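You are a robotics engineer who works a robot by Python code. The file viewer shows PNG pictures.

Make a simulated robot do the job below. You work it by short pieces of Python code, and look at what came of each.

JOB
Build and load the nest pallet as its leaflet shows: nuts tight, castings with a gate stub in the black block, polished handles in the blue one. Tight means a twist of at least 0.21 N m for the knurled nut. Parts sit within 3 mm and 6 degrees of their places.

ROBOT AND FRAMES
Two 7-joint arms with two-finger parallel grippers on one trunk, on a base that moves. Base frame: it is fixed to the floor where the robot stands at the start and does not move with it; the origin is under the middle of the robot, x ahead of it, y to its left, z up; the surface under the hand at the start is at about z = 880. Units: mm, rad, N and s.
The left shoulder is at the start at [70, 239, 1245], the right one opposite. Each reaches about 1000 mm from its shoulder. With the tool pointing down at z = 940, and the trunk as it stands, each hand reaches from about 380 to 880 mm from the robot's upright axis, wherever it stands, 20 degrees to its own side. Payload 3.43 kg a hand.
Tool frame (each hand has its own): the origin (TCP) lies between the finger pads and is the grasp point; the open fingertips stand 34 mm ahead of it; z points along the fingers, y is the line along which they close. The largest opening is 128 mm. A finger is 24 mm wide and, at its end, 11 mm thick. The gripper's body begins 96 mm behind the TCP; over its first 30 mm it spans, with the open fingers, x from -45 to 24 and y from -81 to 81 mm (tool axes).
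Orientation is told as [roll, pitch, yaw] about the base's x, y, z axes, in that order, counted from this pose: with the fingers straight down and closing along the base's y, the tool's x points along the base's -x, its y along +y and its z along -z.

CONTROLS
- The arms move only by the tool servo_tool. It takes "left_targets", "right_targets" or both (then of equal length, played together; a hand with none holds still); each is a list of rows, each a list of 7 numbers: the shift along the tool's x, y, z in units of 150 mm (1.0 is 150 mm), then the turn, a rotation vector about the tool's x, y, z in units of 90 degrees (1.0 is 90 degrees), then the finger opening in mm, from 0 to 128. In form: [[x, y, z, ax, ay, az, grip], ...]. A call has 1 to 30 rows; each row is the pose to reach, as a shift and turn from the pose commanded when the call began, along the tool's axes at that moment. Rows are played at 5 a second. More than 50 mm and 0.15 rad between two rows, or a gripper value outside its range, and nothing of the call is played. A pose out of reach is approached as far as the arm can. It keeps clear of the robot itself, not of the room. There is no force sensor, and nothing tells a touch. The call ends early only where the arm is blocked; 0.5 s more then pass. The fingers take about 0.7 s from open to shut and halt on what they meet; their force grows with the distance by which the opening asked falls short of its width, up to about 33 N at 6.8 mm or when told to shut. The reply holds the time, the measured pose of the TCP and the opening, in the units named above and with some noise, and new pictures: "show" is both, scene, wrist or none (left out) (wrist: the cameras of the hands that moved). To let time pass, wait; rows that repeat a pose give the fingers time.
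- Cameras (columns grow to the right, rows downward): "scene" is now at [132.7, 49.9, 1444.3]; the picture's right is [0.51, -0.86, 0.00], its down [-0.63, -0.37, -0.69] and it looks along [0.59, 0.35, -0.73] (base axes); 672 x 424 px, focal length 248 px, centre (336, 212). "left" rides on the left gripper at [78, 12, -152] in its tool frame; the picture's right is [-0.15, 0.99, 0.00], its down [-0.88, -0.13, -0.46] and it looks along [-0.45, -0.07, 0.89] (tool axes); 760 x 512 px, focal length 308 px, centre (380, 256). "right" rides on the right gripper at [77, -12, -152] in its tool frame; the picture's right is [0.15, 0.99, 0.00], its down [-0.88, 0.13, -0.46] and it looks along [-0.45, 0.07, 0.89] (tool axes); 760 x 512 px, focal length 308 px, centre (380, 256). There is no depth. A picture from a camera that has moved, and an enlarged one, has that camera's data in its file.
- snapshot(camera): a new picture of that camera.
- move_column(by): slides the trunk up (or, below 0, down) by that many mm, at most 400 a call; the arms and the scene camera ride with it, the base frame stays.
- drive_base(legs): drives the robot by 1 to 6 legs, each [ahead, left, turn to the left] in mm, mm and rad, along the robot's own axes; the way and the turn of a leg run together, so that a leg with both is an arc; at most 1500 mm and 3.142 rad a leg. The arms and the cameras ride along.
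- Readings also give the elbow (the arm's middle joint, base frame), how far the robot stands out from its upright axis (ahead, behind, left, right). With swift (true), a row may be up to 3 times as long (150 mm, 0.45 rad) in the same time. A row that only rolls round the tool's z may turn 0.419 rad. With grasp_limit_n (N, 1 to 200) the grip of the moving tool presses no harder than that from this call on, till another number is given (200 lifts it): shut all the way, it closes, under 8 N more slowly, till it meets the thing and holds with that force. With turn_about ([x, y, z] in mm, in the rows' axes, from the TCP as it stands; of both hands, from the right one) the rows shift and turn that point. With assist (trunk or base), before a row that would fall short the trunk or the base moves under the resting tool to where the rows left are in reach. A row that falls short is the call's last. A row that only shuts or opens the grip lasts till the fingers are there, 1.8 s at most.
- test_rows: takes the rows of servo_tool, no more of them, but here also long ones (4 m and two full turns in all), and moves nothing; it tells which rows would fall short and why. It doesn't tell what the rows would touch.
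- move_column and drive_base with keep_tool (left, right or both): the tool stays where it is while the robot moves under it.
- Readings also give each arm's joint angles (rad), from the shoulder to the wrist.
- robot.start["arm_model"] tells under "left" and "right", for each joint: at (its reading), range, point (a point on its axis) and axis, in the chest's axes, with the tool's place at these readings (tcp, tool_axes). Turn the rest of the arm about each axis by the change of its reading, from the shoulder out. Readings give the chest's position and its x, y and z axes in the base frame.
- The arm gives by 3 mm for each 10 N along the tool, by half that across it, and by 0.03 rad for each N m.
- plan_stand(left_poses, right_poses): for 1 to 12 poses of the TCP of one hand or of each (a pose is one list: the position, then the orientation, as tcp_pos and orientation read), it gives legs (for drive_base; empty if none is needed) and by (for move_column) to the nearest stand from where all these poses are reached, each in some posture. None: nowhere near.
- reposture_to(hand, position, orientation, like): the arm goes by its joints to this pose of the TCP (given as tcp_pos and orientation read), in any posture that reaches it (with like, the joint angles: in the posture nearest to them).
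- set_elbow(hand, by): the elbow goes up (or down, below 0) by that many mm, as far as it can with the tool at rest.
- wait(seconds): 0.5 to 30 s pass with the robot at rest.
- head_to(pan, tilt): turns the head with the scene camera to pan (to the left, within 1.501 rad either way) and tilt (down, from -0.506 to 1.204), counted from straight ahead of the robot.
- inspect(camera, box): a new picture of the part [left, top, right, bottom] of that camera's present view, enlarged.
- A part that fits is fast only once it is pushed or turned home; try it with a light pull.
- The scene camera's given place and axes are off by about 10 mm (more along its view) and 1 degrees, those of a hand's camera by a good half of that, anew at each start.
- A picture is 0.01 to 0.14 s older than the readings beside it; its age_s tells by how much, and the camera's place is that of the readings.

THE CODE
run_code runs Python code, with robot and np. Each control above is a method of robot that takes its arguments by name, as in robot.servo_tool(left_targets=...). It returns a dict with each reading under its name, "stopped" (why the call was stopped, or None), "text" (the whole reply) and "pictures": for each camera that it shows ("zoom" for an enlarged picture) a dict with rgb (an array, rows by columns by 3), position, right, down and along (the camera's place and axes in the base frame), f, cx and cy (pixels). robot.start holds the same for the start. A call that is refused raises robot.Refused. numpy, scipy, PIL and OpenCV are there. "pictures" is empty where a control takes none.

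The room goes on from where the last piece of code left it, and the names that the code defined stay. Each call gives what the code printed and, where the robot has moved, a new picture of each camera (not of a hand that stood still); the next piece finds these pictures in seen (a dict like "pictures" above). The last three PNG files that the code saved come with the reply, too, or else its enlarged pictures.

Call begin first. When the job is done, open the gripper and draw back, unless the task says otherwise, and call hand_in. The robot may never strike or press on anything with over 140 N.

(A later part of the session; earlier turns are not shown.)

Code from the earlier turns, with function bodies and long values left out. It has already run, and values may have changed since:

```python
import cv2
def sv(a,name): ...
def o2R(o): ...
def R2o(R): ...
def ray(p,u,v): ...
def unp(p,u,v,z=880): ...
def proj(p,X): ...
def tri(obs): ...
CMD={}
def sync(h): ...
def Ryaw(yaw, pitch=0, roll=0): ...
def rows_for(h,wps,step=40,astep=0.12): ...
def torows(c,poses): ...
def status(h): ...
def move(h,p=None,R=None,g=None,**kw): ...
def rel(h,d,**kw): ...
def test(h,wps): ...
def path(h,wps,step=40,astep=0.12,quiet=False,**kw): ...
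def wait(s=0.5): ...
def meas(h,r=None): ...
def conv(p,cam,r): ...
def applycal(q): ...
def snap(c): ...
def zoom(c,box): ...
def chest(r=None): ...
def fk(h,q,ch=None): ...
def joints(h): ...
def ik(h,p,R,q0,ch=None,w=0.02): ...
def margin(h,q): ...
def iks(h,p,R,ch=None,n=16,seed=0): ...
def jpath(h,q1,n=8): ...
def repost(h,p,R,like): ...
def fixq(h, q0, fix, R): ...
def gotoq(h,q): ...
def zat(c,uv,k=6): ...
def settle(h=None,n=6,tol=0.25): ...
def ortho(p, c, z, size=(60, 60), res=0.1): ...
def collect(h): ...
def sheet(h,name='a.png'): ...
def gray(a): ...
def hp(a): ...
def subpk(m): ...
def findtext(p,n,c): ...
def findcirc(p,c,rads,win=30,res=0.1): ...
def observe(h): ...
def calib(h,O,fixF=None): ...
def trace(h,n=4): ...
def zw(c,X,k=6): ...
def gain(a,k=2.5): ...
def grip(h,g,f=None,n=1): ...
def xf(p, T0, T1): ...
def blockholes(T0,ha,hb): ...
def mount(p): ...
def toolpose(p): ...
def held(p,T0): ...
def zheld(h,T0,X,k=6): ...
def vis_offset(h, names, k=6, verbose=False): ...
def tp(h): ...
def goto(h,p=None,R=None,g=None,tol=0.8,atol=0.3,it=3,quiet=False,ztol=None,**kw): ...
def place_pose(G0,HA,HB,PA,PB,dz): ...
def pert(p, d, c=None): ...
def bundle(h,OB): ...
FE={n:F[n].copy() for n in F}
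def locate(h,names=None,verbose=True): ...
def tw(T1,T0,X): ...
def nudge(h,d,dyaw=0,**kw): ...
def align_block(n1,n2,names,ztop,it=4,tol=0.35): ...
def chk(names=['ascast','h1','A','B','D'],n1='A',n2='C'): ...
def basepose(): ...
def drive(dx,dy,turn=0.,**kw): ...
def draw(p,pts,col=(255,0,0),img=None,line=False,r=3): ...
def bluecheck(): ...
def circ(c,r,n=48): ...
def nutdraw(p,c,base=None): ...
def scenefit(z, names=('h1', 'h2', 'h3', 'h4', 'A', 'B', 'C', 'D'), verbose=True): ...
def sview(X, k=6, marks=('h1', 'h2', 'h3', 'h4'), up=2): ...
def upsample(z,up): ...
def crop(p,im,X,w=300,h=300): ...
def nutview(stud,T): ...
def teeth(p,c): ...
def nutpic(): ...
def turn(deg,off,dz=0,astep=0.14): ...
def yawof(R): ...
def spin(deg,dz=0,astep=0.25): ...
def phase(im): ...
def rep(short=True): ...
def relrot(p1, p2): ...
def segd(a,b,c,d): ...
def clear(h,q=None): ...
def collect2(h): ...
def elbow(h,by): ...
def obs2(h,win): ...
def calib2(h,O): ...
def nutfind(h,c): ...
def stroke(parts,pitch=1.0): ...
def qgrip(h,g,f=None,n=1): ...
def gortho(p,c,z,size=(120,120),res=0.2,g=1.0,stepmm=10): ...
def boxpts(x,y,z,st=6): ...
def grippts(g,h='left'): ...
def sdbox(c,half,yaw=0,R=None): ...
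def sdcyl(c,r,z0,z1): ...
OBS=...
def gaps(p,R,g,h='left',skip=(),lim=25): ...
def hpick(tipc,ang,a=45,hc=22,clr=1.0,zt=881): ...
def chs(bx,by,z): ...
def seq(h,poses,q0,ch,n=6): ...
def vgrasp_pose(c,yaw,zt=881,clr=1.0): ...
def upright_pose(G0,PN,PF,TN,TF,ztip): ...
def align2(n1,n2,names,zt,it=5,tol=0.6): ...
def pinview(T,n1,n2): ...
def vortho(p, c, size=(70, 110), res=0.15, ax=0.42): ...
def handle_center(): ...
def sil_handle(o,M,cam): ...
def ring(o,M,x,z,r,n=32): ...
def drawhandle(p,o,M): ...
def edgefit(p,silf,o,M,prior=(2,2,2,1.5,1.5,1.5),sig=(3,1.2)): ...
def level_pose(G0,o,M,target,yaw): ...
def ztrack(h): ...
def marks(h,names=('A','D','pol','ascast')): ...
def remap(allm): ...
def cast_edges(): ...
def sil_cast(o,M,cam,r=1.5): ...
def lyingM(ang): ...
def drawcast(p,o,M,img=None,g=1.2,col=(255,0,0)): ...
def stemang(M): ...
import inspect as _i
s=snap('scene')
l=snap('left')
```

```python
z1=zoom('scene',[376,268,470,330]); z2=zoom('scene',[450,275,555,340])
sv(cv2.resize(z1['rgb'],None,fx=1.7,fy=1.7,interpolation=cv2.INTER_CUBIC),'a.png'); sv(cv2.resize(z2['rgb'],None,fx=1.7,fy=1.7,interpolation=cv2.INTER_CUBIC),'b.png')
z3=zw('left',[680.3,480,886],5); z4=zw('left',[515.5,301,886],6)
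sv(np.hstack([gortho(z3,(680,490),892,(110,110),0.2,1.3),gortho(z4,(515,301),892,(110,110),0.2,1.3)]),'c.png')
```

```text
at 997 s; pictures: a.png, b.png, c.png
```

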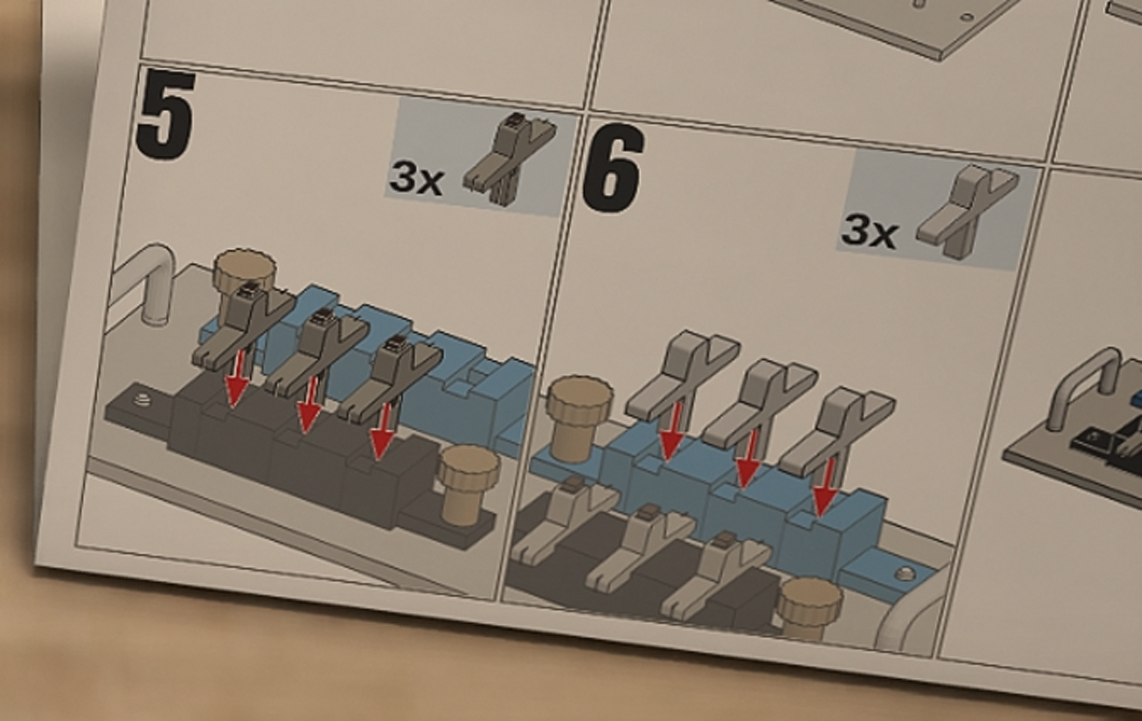

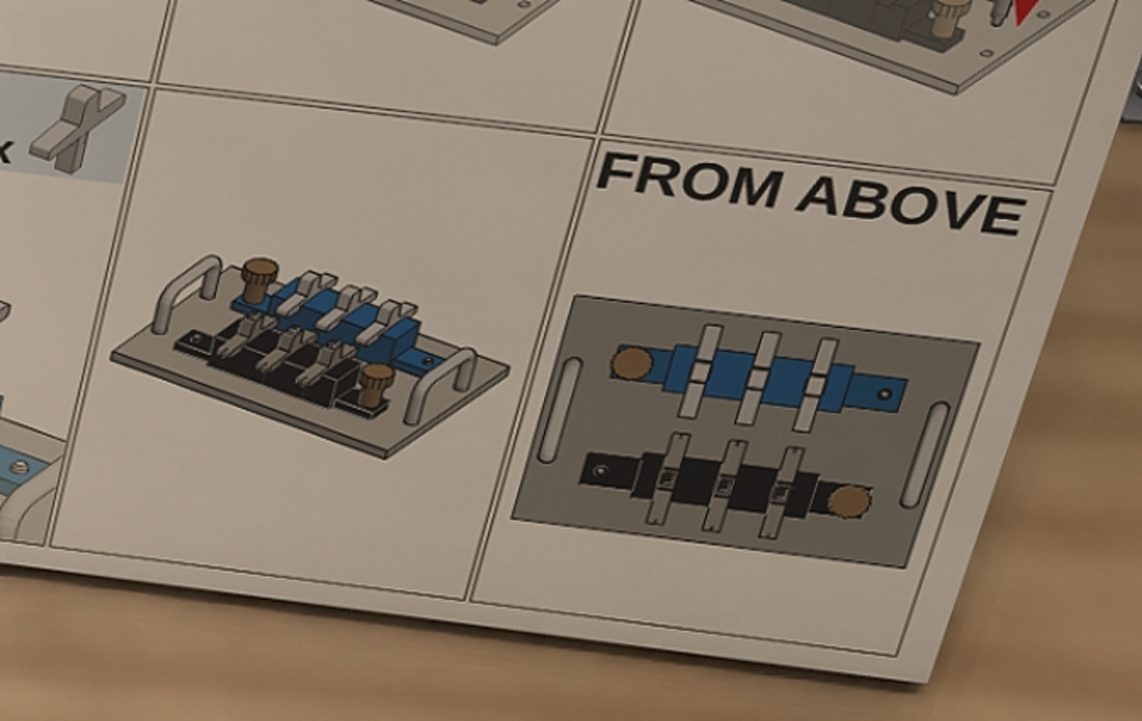

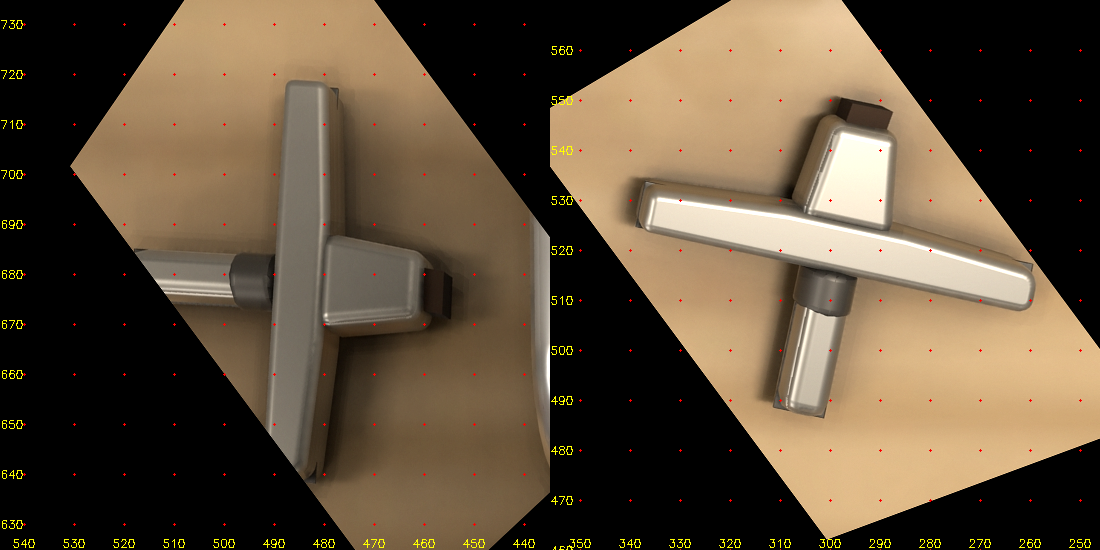

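```python
OBS['hL']=sdbox((678.3,421.7,922),(46,5.5,28.5),0.63); OBS['hR']=sdbox((681.1,164.7,922),(46,5.5,28.5),0.63)
def sdir(ang): return np.array([np.cos(np.radians(ang)),np.sin(np.radians(ang)),0])
def stempose(o,ang,z=915,zc=21,flip=False):
    p=np.array([o[0],o[1],0.])+sdir(ang)*zc; p[2]=z
    return p,Ryaw(ang if flip else ang-180)
def boss_pose(o,ang,a=52,zc=23.5,zlow=881.3):
    d=sdir(ang); R=Ryaw(ang-180,a)
    low=np.array([o[0],o[1],0.])-d*zc; low[2]=zlow
    return low+R[:,0]*12-R[:,2]*34,R
o4=np.array([516,300,886.]); a4=168.5
p,R=stempose(o4,a4); print(p,gaps(p,R,36,skip=('c4',)))
ST=np.array([495,452,886.])
ps,Rs=stempose(ST,90); pb,Rb=boss_pose(ST,90); print(ps,pb,gaps(ps,Rs,36,skip=('c4',)),gaps(pb,Rb,36,skip=('c4',)))
seq('left',[CMD['left'],(p+[0,0,60],R),(p,R),(ps+[0,0,20],Rs),(ps+[0,0,60],Rs),(pb+[0,0,50],Rb),(pb,Rb)],joints('left'),chest())
path('left',[(np.r_[p[:2],1010],R,36)],step=30)
goto('left',p+[0,0,35],R,36,step=20)
z=zw('left',o4,4)
sv(z['rgb'],'a.png'); sv(gortho(z,o4[:2],892,(100,100),0.125,1.1),'b.png')
```

```text
[495.42 304.19 915.  ] [(1.0, 'tip', 'table'), (21.0, 'finger', 'table')]
[495. 473. 915.] [495.   409.1  911.69] [(1.0, 'tip', 'table'), (21.0, 'finger', 'table')] [(1.3, 'tip', 'table'), (12.8, 'finger', 'table')]
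   [ 650.  310. 1030.] [ 1.72  0.44 -2.13  1.81  1.6  -1.06  0.53] err 0.0 margin 0.43 elbow [ 544.  585. 1431.]
   [495. 304. 975.] [ 1.58  0.47 -2.16  2.22  1.2  -1.1   1.63] err 0.0 margin 0.3 elbow [ 541.  597. 1373.]
   [495. 304. 915.] [ 1.47  0.45 -2.2   2.12  1.09 -1.06  1.63] err 0.0 margin 0.31 elbow [ 541.  589. 1328.]
   [495. 473. 935.] [ 1.73  0.76 -2.56  2.2   1.06 -0.82  0.02] err 0.0 margin 0.01 elbow [ 470.  708. 1413.]
   [495. 473. 975.] [ 1.83  0.79 -2.56  2.27  1.15 -0.85 -0.03] err 0.0 margin 0.01 elbow [ 459.  716. 1443.]
   [495. 409. 962.] [ 1.61  0.01 -2.53  1.95  1.57 -1.52  0.34] err 0.0 margin 0.03 elbow [ 577.  410. 1376.]
   [495. 409. 912.] [ 1.5  -0.01 -2.56  1.84  1.51 -1.5   0.33] err 0.0 margin 0.01 elbow [ 573.  406. 1330.]
left pos [ 490.98  307.14 1010.3 ] rpy [  0.06  -0.06 -11.63] gap 35.8 | err [-4.44  2.95  0.3 ] [ 0.04 -0.07 -0.13]
left at [495.34 303.97 947.79] camerr [-0.08 -0.21 -2.21] [-0.35 -0.21 -0.12] readerr [-0.18 -0.06 -0.9 ] gap 35.8 it 3
at 1003 s; pictures: scene, left, a.png, b.png
```

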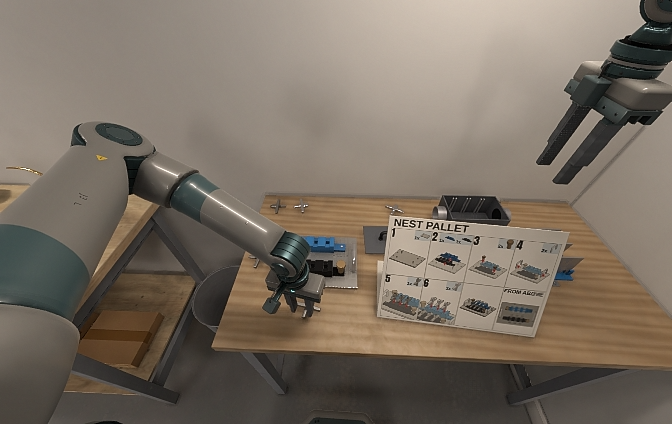

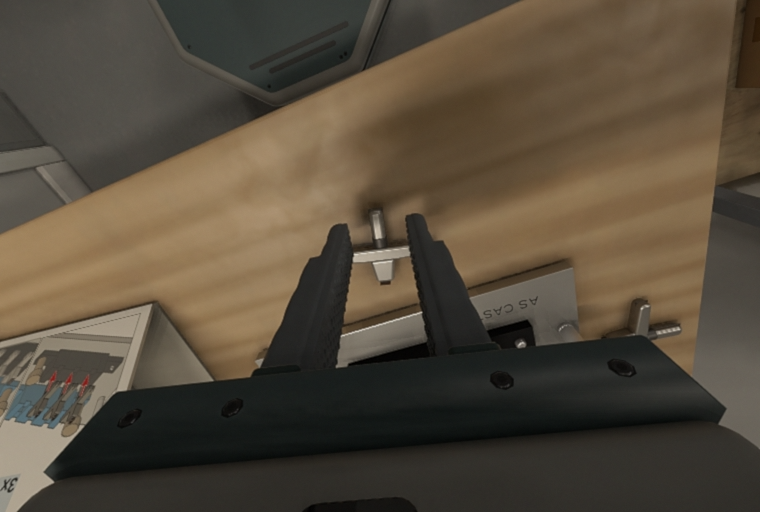

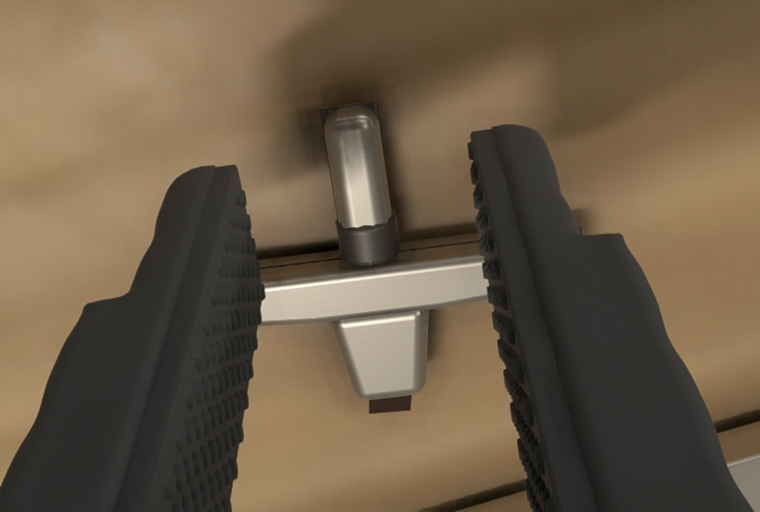

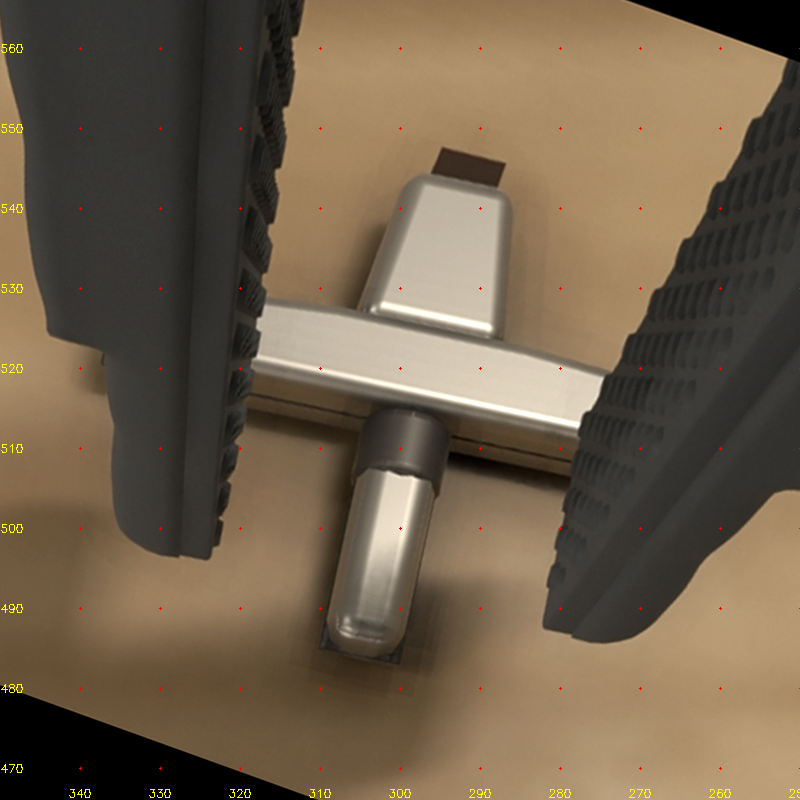

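```python
o4=np.array([515.5,299.3,886.]); p,R=stempose(o4,168.5,z=915.5)
move('left',p+[0,0,8],R,24,step=12,quiet=True); goto('left',p,R,24,step=5,it=2)
grip('left',0,f=200)
G0=tp('left'); z0=zw('left',o4,4)
rel('left',[0,0,15],step=5); wait(0.5)
z1=zheld('left',G0,o4,4)
sv(np.hstack([z0['rgb'],z1['rgb']]),'a.png')
```

```text
left at [494.43 302.07 916.42] camerr [-0.49 -1.42  0.92] [ 0.13 -0.03  0.2 ] readerr [-0.91 -0.21  0.6 ] gap 24.1 it 2
left pos [494.14 303.66 916.2 ] rpy [ -0.29   0.   -11.34] gap 9.0 | err [-0.78  0.17  0.7 ] [-0.28  0.06  0.16]
left pos [494.96 304.54 931.5 ] rpy [ -0.4    0.   -11.23] gap 9.0 | err [0.04 1.05 1.  ] [-0.39  0.08  0.27]
at 1011 s; pictures: scene, left, a.png
```

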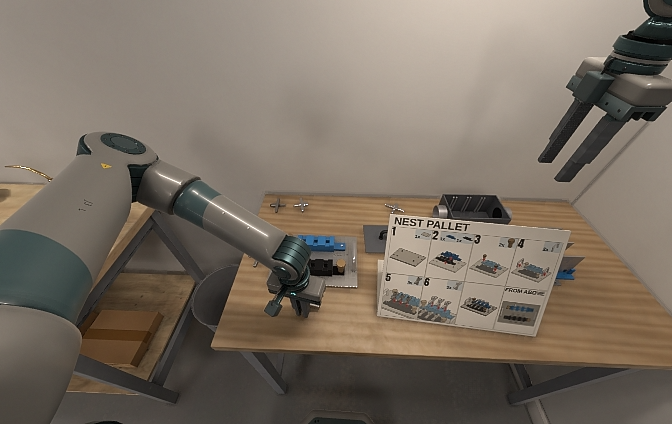

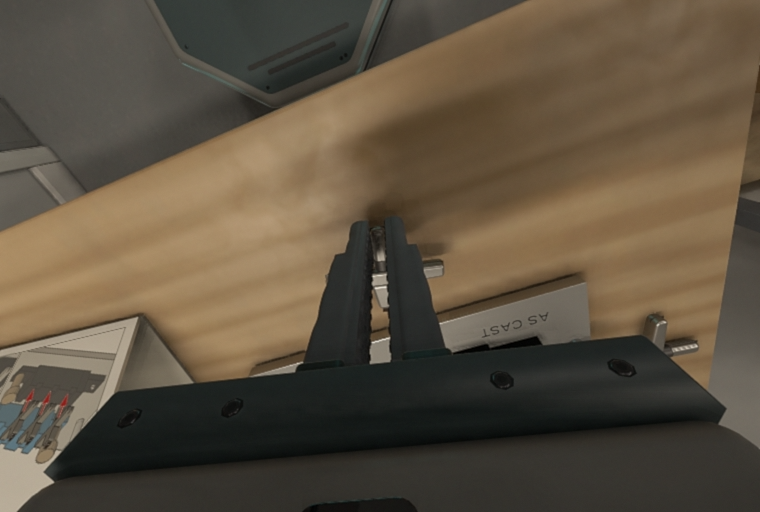

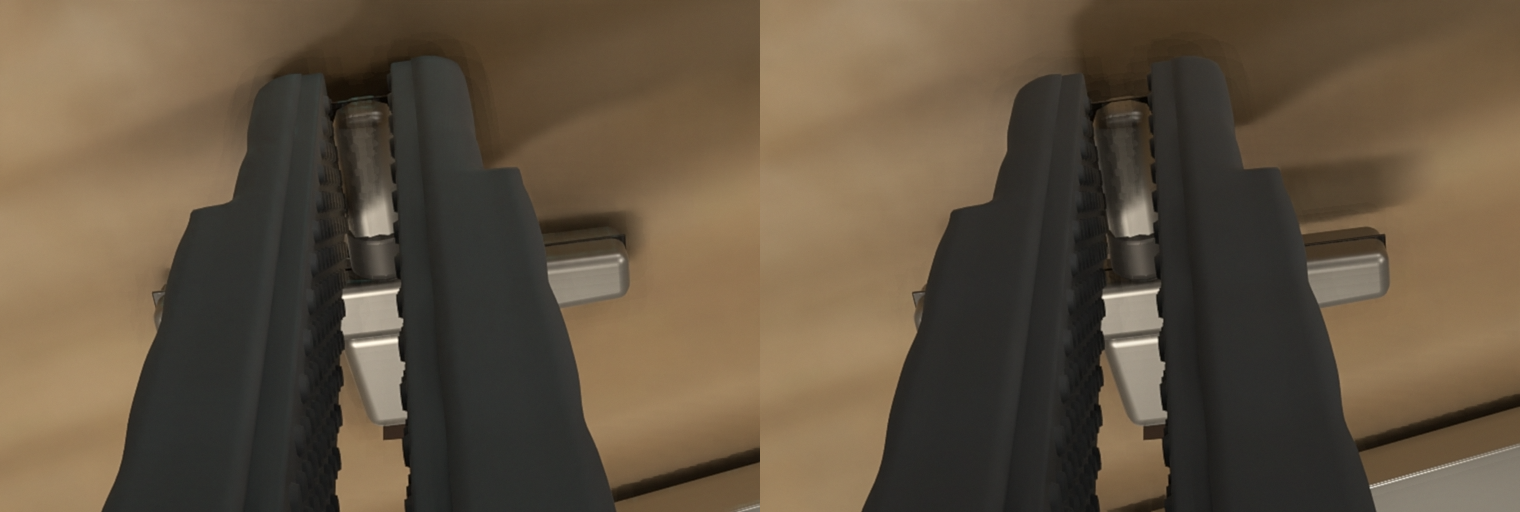

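```python
OBS.pop('c4',None)
ps,Rs=stempose(ST,90,z=916.0)
path('left',[(ps+[0,0,15],Rs,None)],step=12,astep=0.1)
goto('left',ps+[0,0,3],Rs,it=2,step=4)
move('left',ps,Rs,step=2); wait(0.5)
qgrip('left',30); wait(0.5); 
move('left',ps+[0,0,45],Rs,step=15,quiet=True)
elbow('left',120)
pb,Rb=boss_pose(ST,90)
path('left',[(pb+[0,-10,45],Rb,44)],step=20,astep=0.12); print(joints('left'),clear('left'))
goto('left',pb+[0,0,15],Rb,step=10)
z=zw('left',ST,4)
sv(z['rgb'],'a.png'); sv(gortho(z,ST[:2],892,(100,100),0.125,1.1),'b.png')
```

```text
left pos [494.6  474.86 931.4 ] rpy [  0.     0.06 -89.67] gap 9.0 | err [-0.4   1.86  0.4 ] [0.06 0.   0.33]
left at [495.56 473.31 919.73] camerr [0.56 0.31 0.73] [ 0.02  0.03 -0.17] readerr [0.01 0.25 1.  ] gap 9.0 it 2
left pos [494.44 472.17 916.  ] rpy [  0.     0.11 -90.13] gap 9.0 | err [-0.56 -0.83  0.  ] [ 0.11 -0.   -0.13]
elbow [ 457.94  719.45 1430.2 ] [ 1.81  0.78 -2.54  2.27  1.12 -0.86 -0.01] {'upper': 648, 'fore': 425, 'hand': 421, 'cam': 511}
left pos [496.38 398.55 959.3 ] rpy [  0.23  52.14 -89.61] gap 44.1 | err [ 1.38 -0.54  2.61] [ 0.14 -0.14  0.21]
[ 1.46  0.15 -2.29  1.94  1.46 -1.8   0.34] {'upper': 425, 'fore': 209, 'hand': 209, 'cam': 298}
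left at [495.28 409.3  926.11] camerr [ 0.28  0.21 -0.58] [-0.03 -0.21  0.12] readerr [0.38 0.65 0.01] gap 44.1 it 1
at 1029 s; pictures: scene, left, a.png, b.png
```

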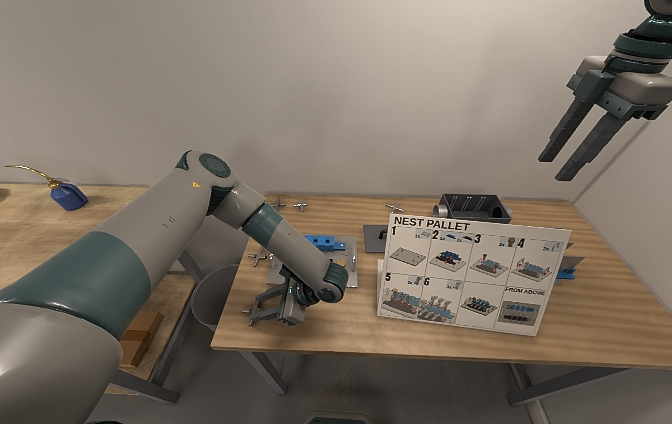

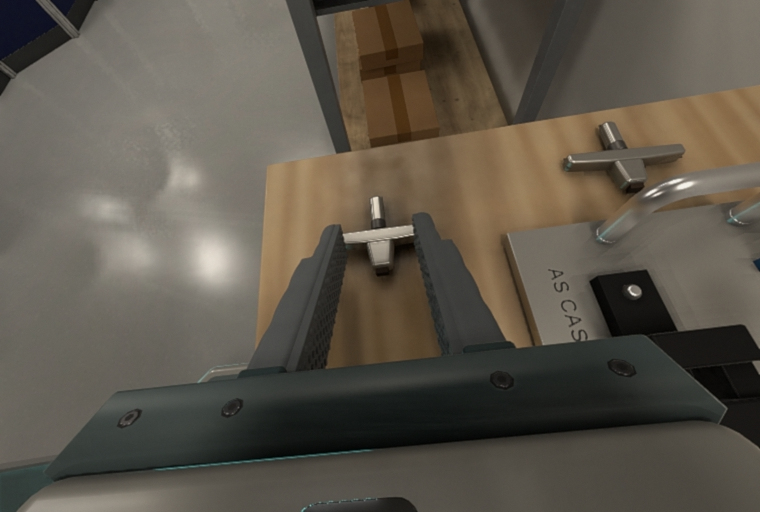

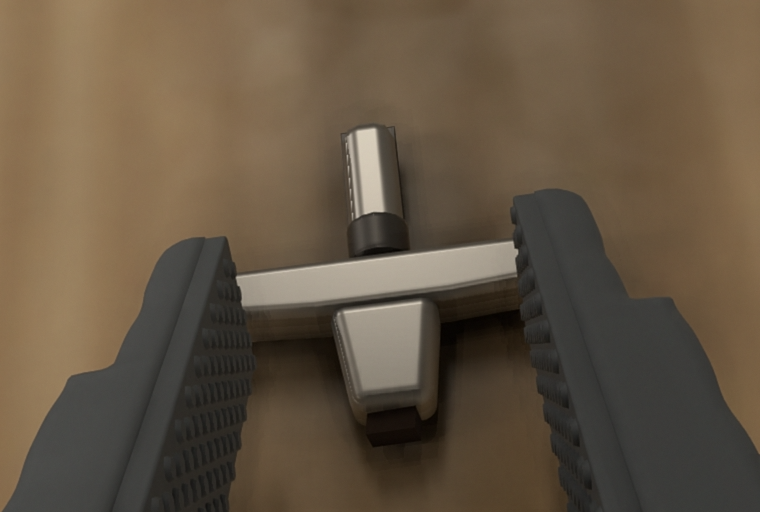

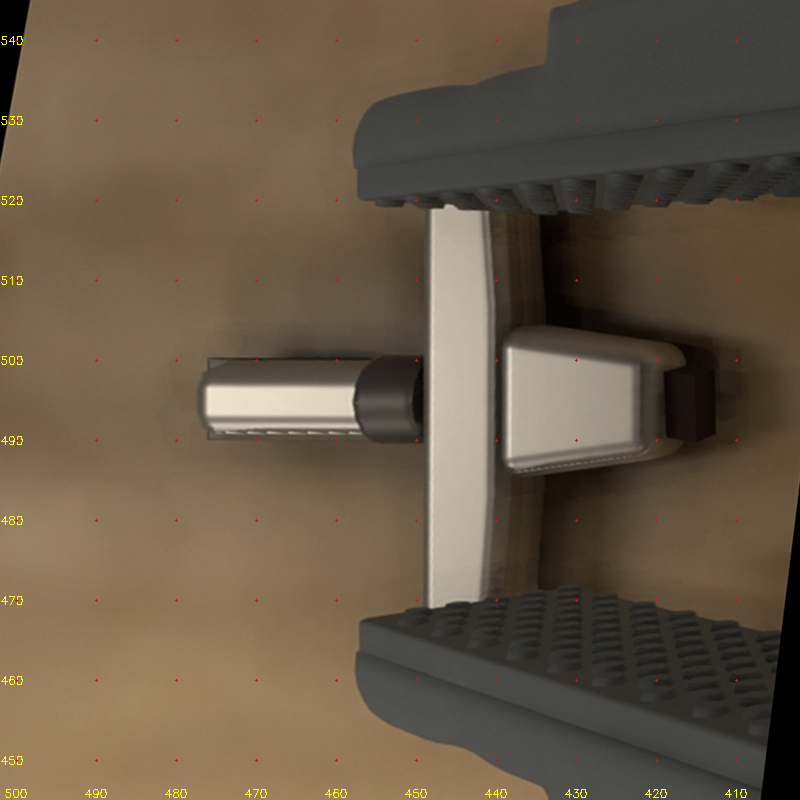

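```python
oc=np.array([495.2,450,886.]); pb,Rb=boss_pose(oc,90)
move('left',pb+[0,0,6],Rb,30,step=6,quiet=True); goto('left',pb,Rb,30,step=3,it=2)
zA=zw('left',oc+[0,-10,0],4)
grip('left',0,f=12); grip('left',0,f=200)
G0=tp('left'); z0=zw('left',oc+[0,-10,0],4)
rel('left',[0,0,15],step=5); wait(0.5)
z1=zheld('left',G0,oc+[0,-10,0],4)
sv(np.hstack([zA['rgb'],z0['rgb']]),'a.png'); sv(np.hstack([gortho(z0,oc[:2],892,(100,80),0.125,1.1),gortho(z1,oc[:2],892,(100,80),0.125,1.1)]),'b.png')
zs=sview(tw(tp('left'),G0,oc),6,up=2); sv(zs['rgb'],'c.png')
```

```text
left at [494.9  405.96 912.46] camerr [-0.3  -1.14  0.78] [-0.25 -0.01  0.19] readerr [-0.52 -0.7   1.11] gap 30.2 it 2
left pos [494.96 406.3  912.6 ] rpy [ -0.52  51.45 -90.24] gap 0.2 | err [-0.24 -0.79  0.91] [-0.55  0.32  0.16]
left pos [494.99 406.4  912.6 ] rpy [ -0.52  51.45 -90.24] gap 0.2 | err [-0.21 -0.7   0.91] [-0.55  0.32  0.16]
left pos [495.47 405.61 926.4 ] rpy [ -0.4   51.45 -90.13] gap 0.2 | err [ 0.27 -1.49 -0.29] [-0.55  0.25  0.19]
scene shift []
at 1038 s; pictures: scene, left, a.png, b.png, c.png
```

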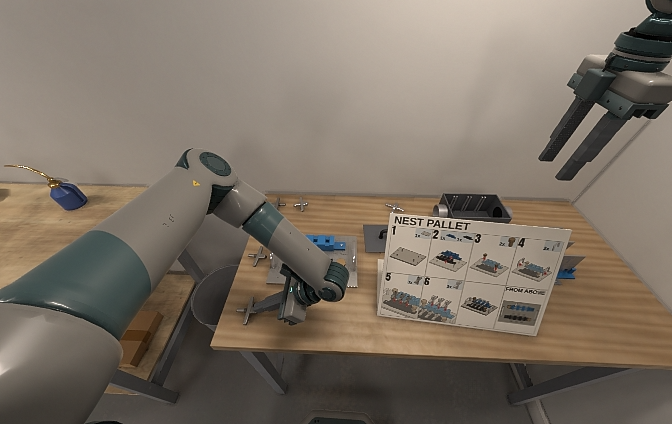

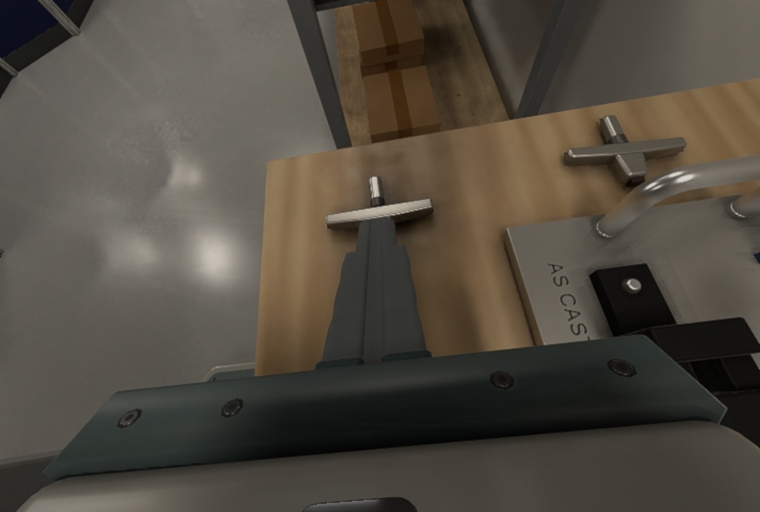

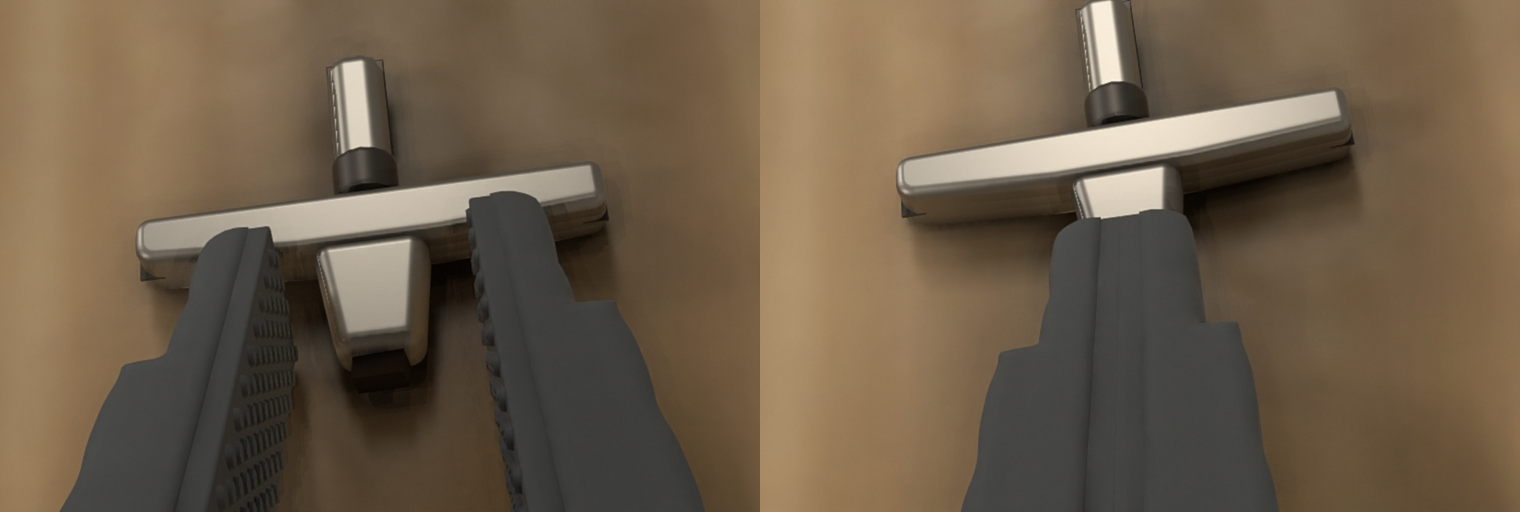

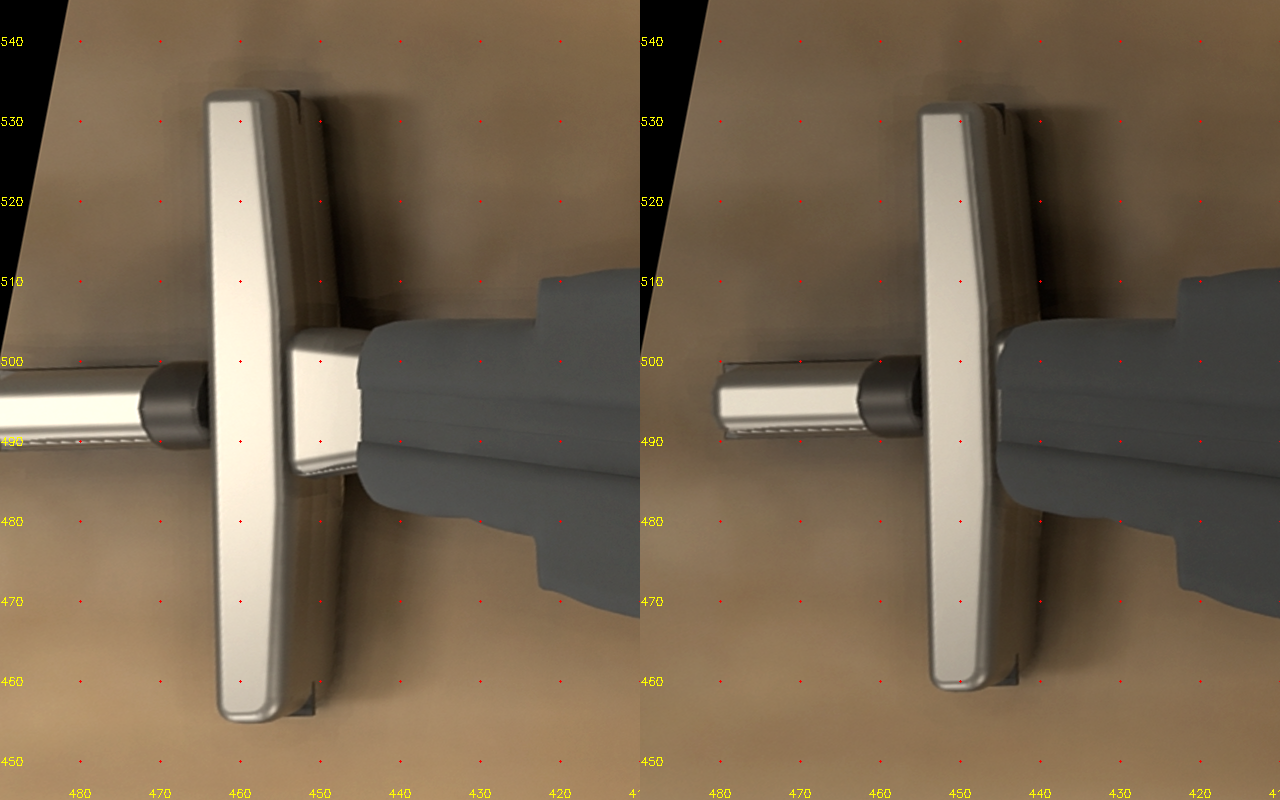

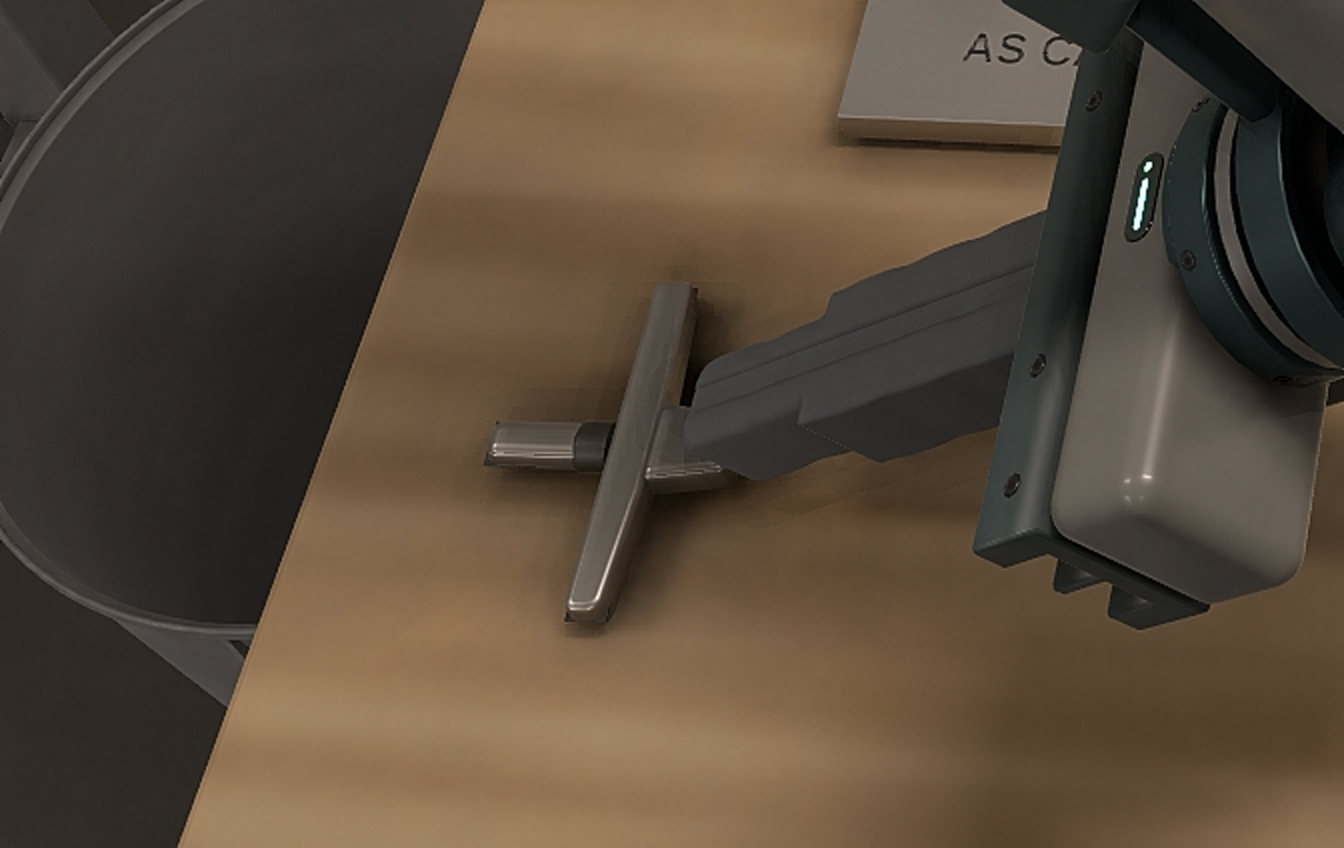

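```python
def bar_pose(o,ang,a=52,zc=3.7,zlow=880.8): return boss_pose(o,ang,a,zc,zlow)
oc=np.array([494.5,464.5,886.]); ac=91.2
pb,Rb=bar_pose(oc,ac); print(pb,gaps(pb,Rb,96))
rel('left',[0,0,10],g=96,step=5); wait(0.5)
goto('left',pb+[0,0,16],Rb,96,step=10,it=2)
z=zw('left',oc+[0,-5,0],3.5)
sv(z['rgb'],'a.png'); sv(gortho(z,oc[:2],892,(110,100),0.125,1.1),'b.png')
```

```text
[494.98 441.4  911.19] [(0.8, 'tip', 'table'), (12.3, 'finger', 'table'), (19.8, 'finger', 'plate')]
left pos [494.65 405.99 936.6 ] rpy [ -0.    51.62 -89.9 ] gap 95.9 | err [-0.55 -1.11 -0.09] [-0.38 -0.    0.1 ]
left at [494.69 441.43 927.28] camerr [-0.29  0.03  0.09] [-0.11  0.18  0.01] readerr [-0.01 -1.99 -0.39] gap 95.9 it 0
at 1042 s; pictures: scene, left, a.png, b.png
```

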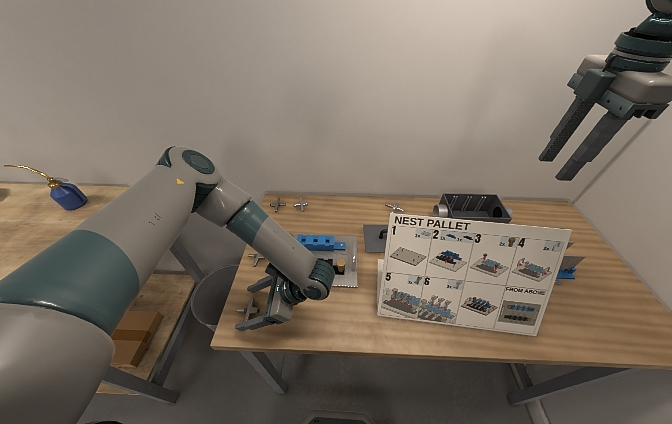

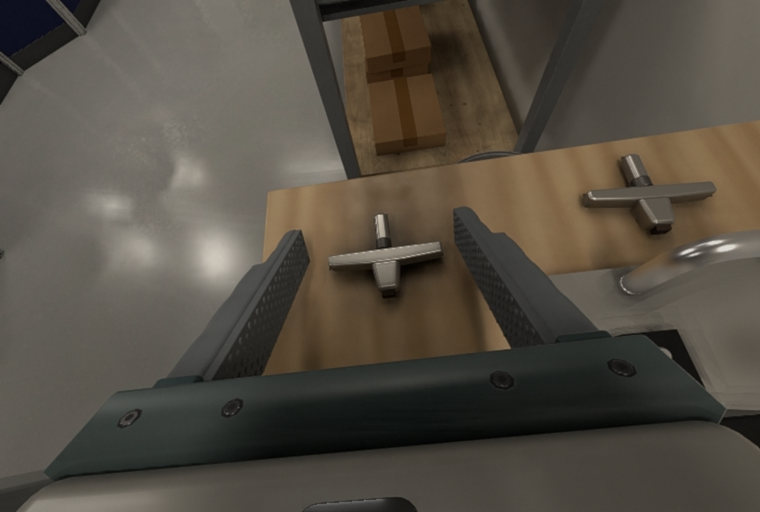

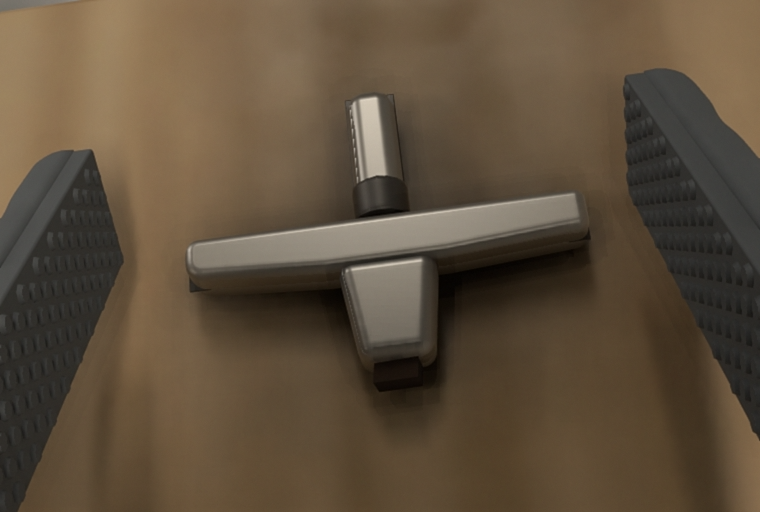

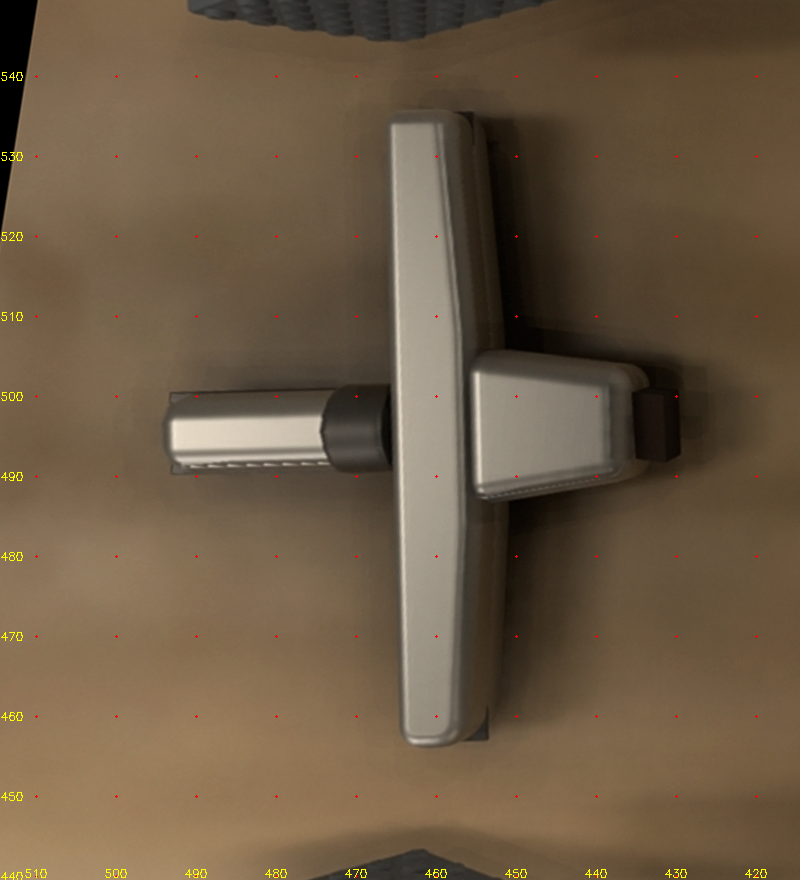

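```python
oc=np.array([496.0,465.3,886.]); ac=91.1
pb,Rb=bar_pose(oc,ac)
move('left',pb+[0,0,5],Rb,90,step=6,quiet=True); goto('left',pb,Rb,90,step=3,it=2)
zA=zw('left',oc+[0,-3,0],3.5)
grip('left',0,f=7)
z0=zw('left',oc+[0,-3,0],3.5)
sv(np.hstack([zA['rgb'],z0['rgb']]),'a.png')
zs=sview(oc,6,up=2); sv(zs['rgb'],'c.png')
```

```text
left at [496.41 442.35 911.67] camerr [-0.03  0.15  0.48] [-0.19  0.09  0.08] readerr [ 0.37 -0.13 -0.29] gap 89.8 it 1
left pos [496.84 442.16 910.7 ] rpy [ -0.23  51.97 -88.92] gap 80.0 | err [ 0.4  -0.04 -0.49] [-0.04  0.14  0.16]
scene shift []
at 1047 s; pictures: scene, left, a.png, c.png
```

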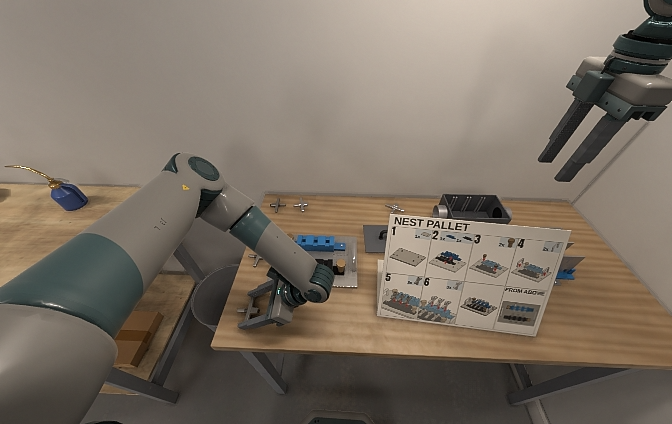

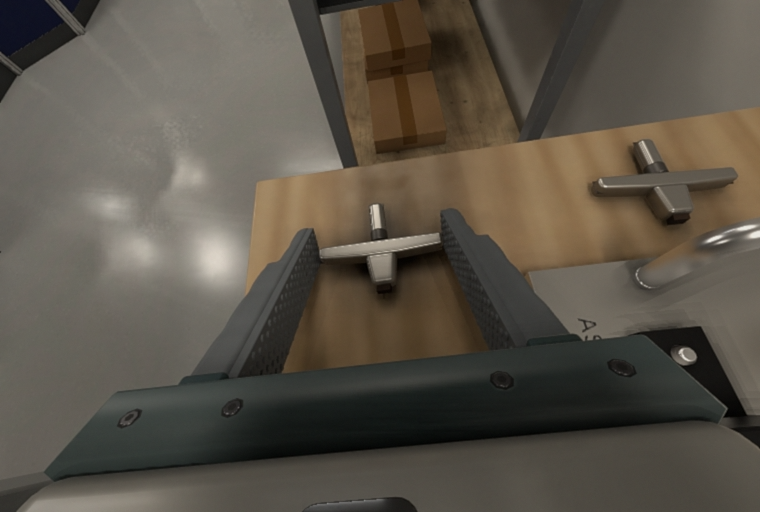

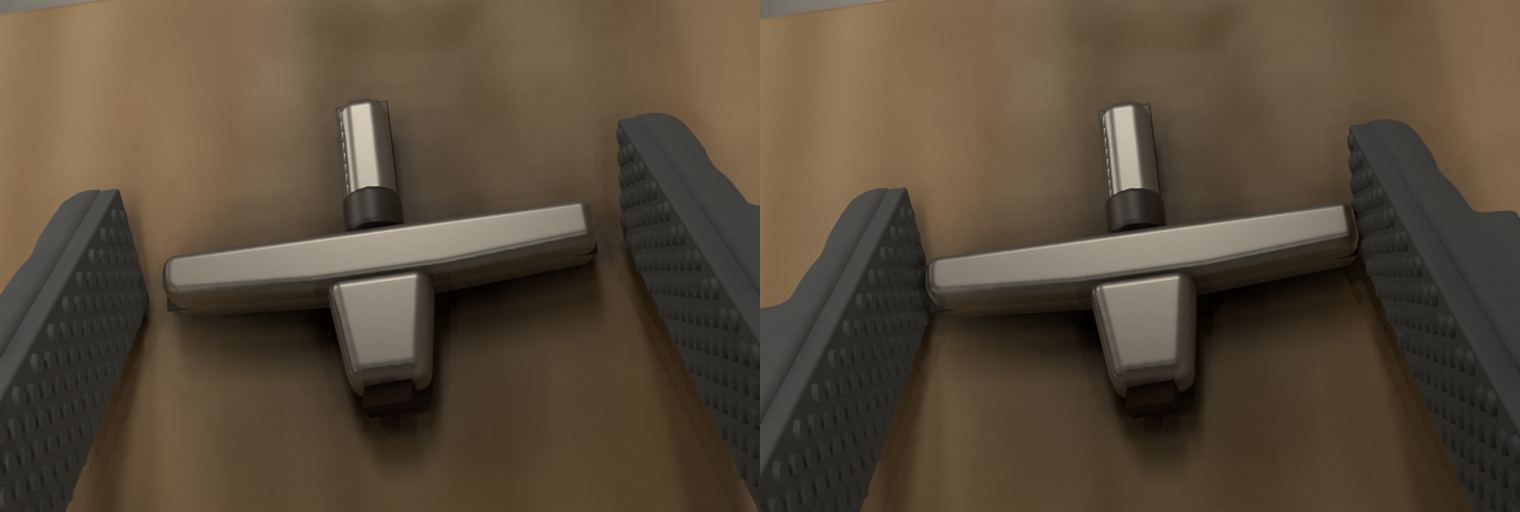

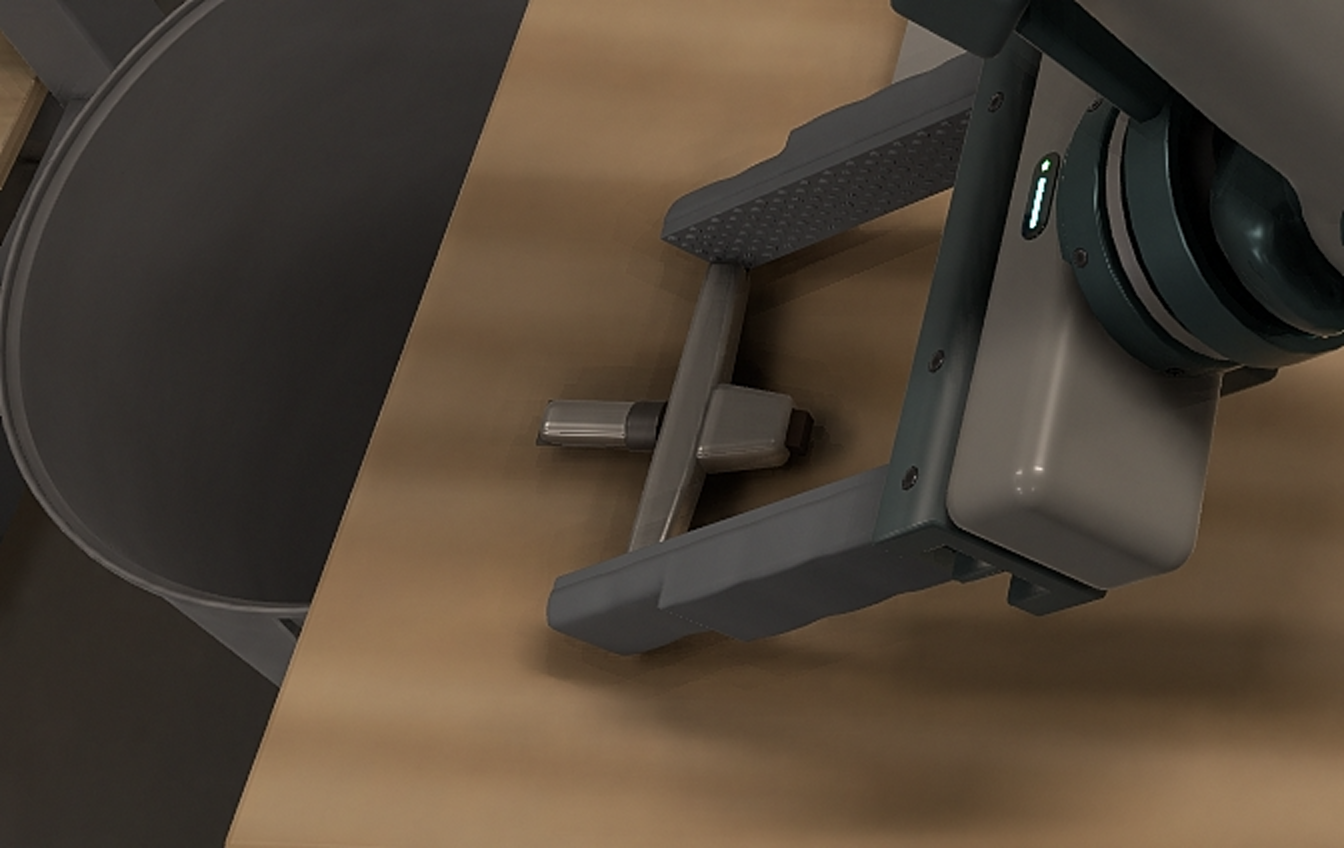

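```python
grip('left',0,f=20); 
G0=tp('left'); z0=zw('left',oc+[0,-3,0],3.5)
rel('left',[0,0,15],step=5); wait(0.5)
z1=zheld('left',G0,oc+[0,-3,0],3.5); wait(3); status('left')
z2=zheld('left',G0,oc+[0,-3,0],3.5)
sv(np.hstack([gortho(q,oc[:2],892,(100,80),0.16,1.1) for q in (z0,z1,z2)]),'a.png')
```

```text
left pos [496.49 443.02 911.2 ] rpy [ -0.17  51.97 -88.92] gap 79.4 | err [0.05 0.82 0.01] [-0.03  0.11  0.11]
left pos [495.83 442.92 925.5 ] rpy [ -0.4   51.85 -89.09] gap 79.4 | err [-0.61  0.72 -0.69] [-0.15  0.24  0.12]
left pos [495.92 442.89 925.5 ] rpy [ -0.4   52.14 -89.09] gap 79.4 | err [-0.52  0.69 -0.69] [0.13 0.25 0.12]
at 1054 s; pictures: scene, left, a.png
```

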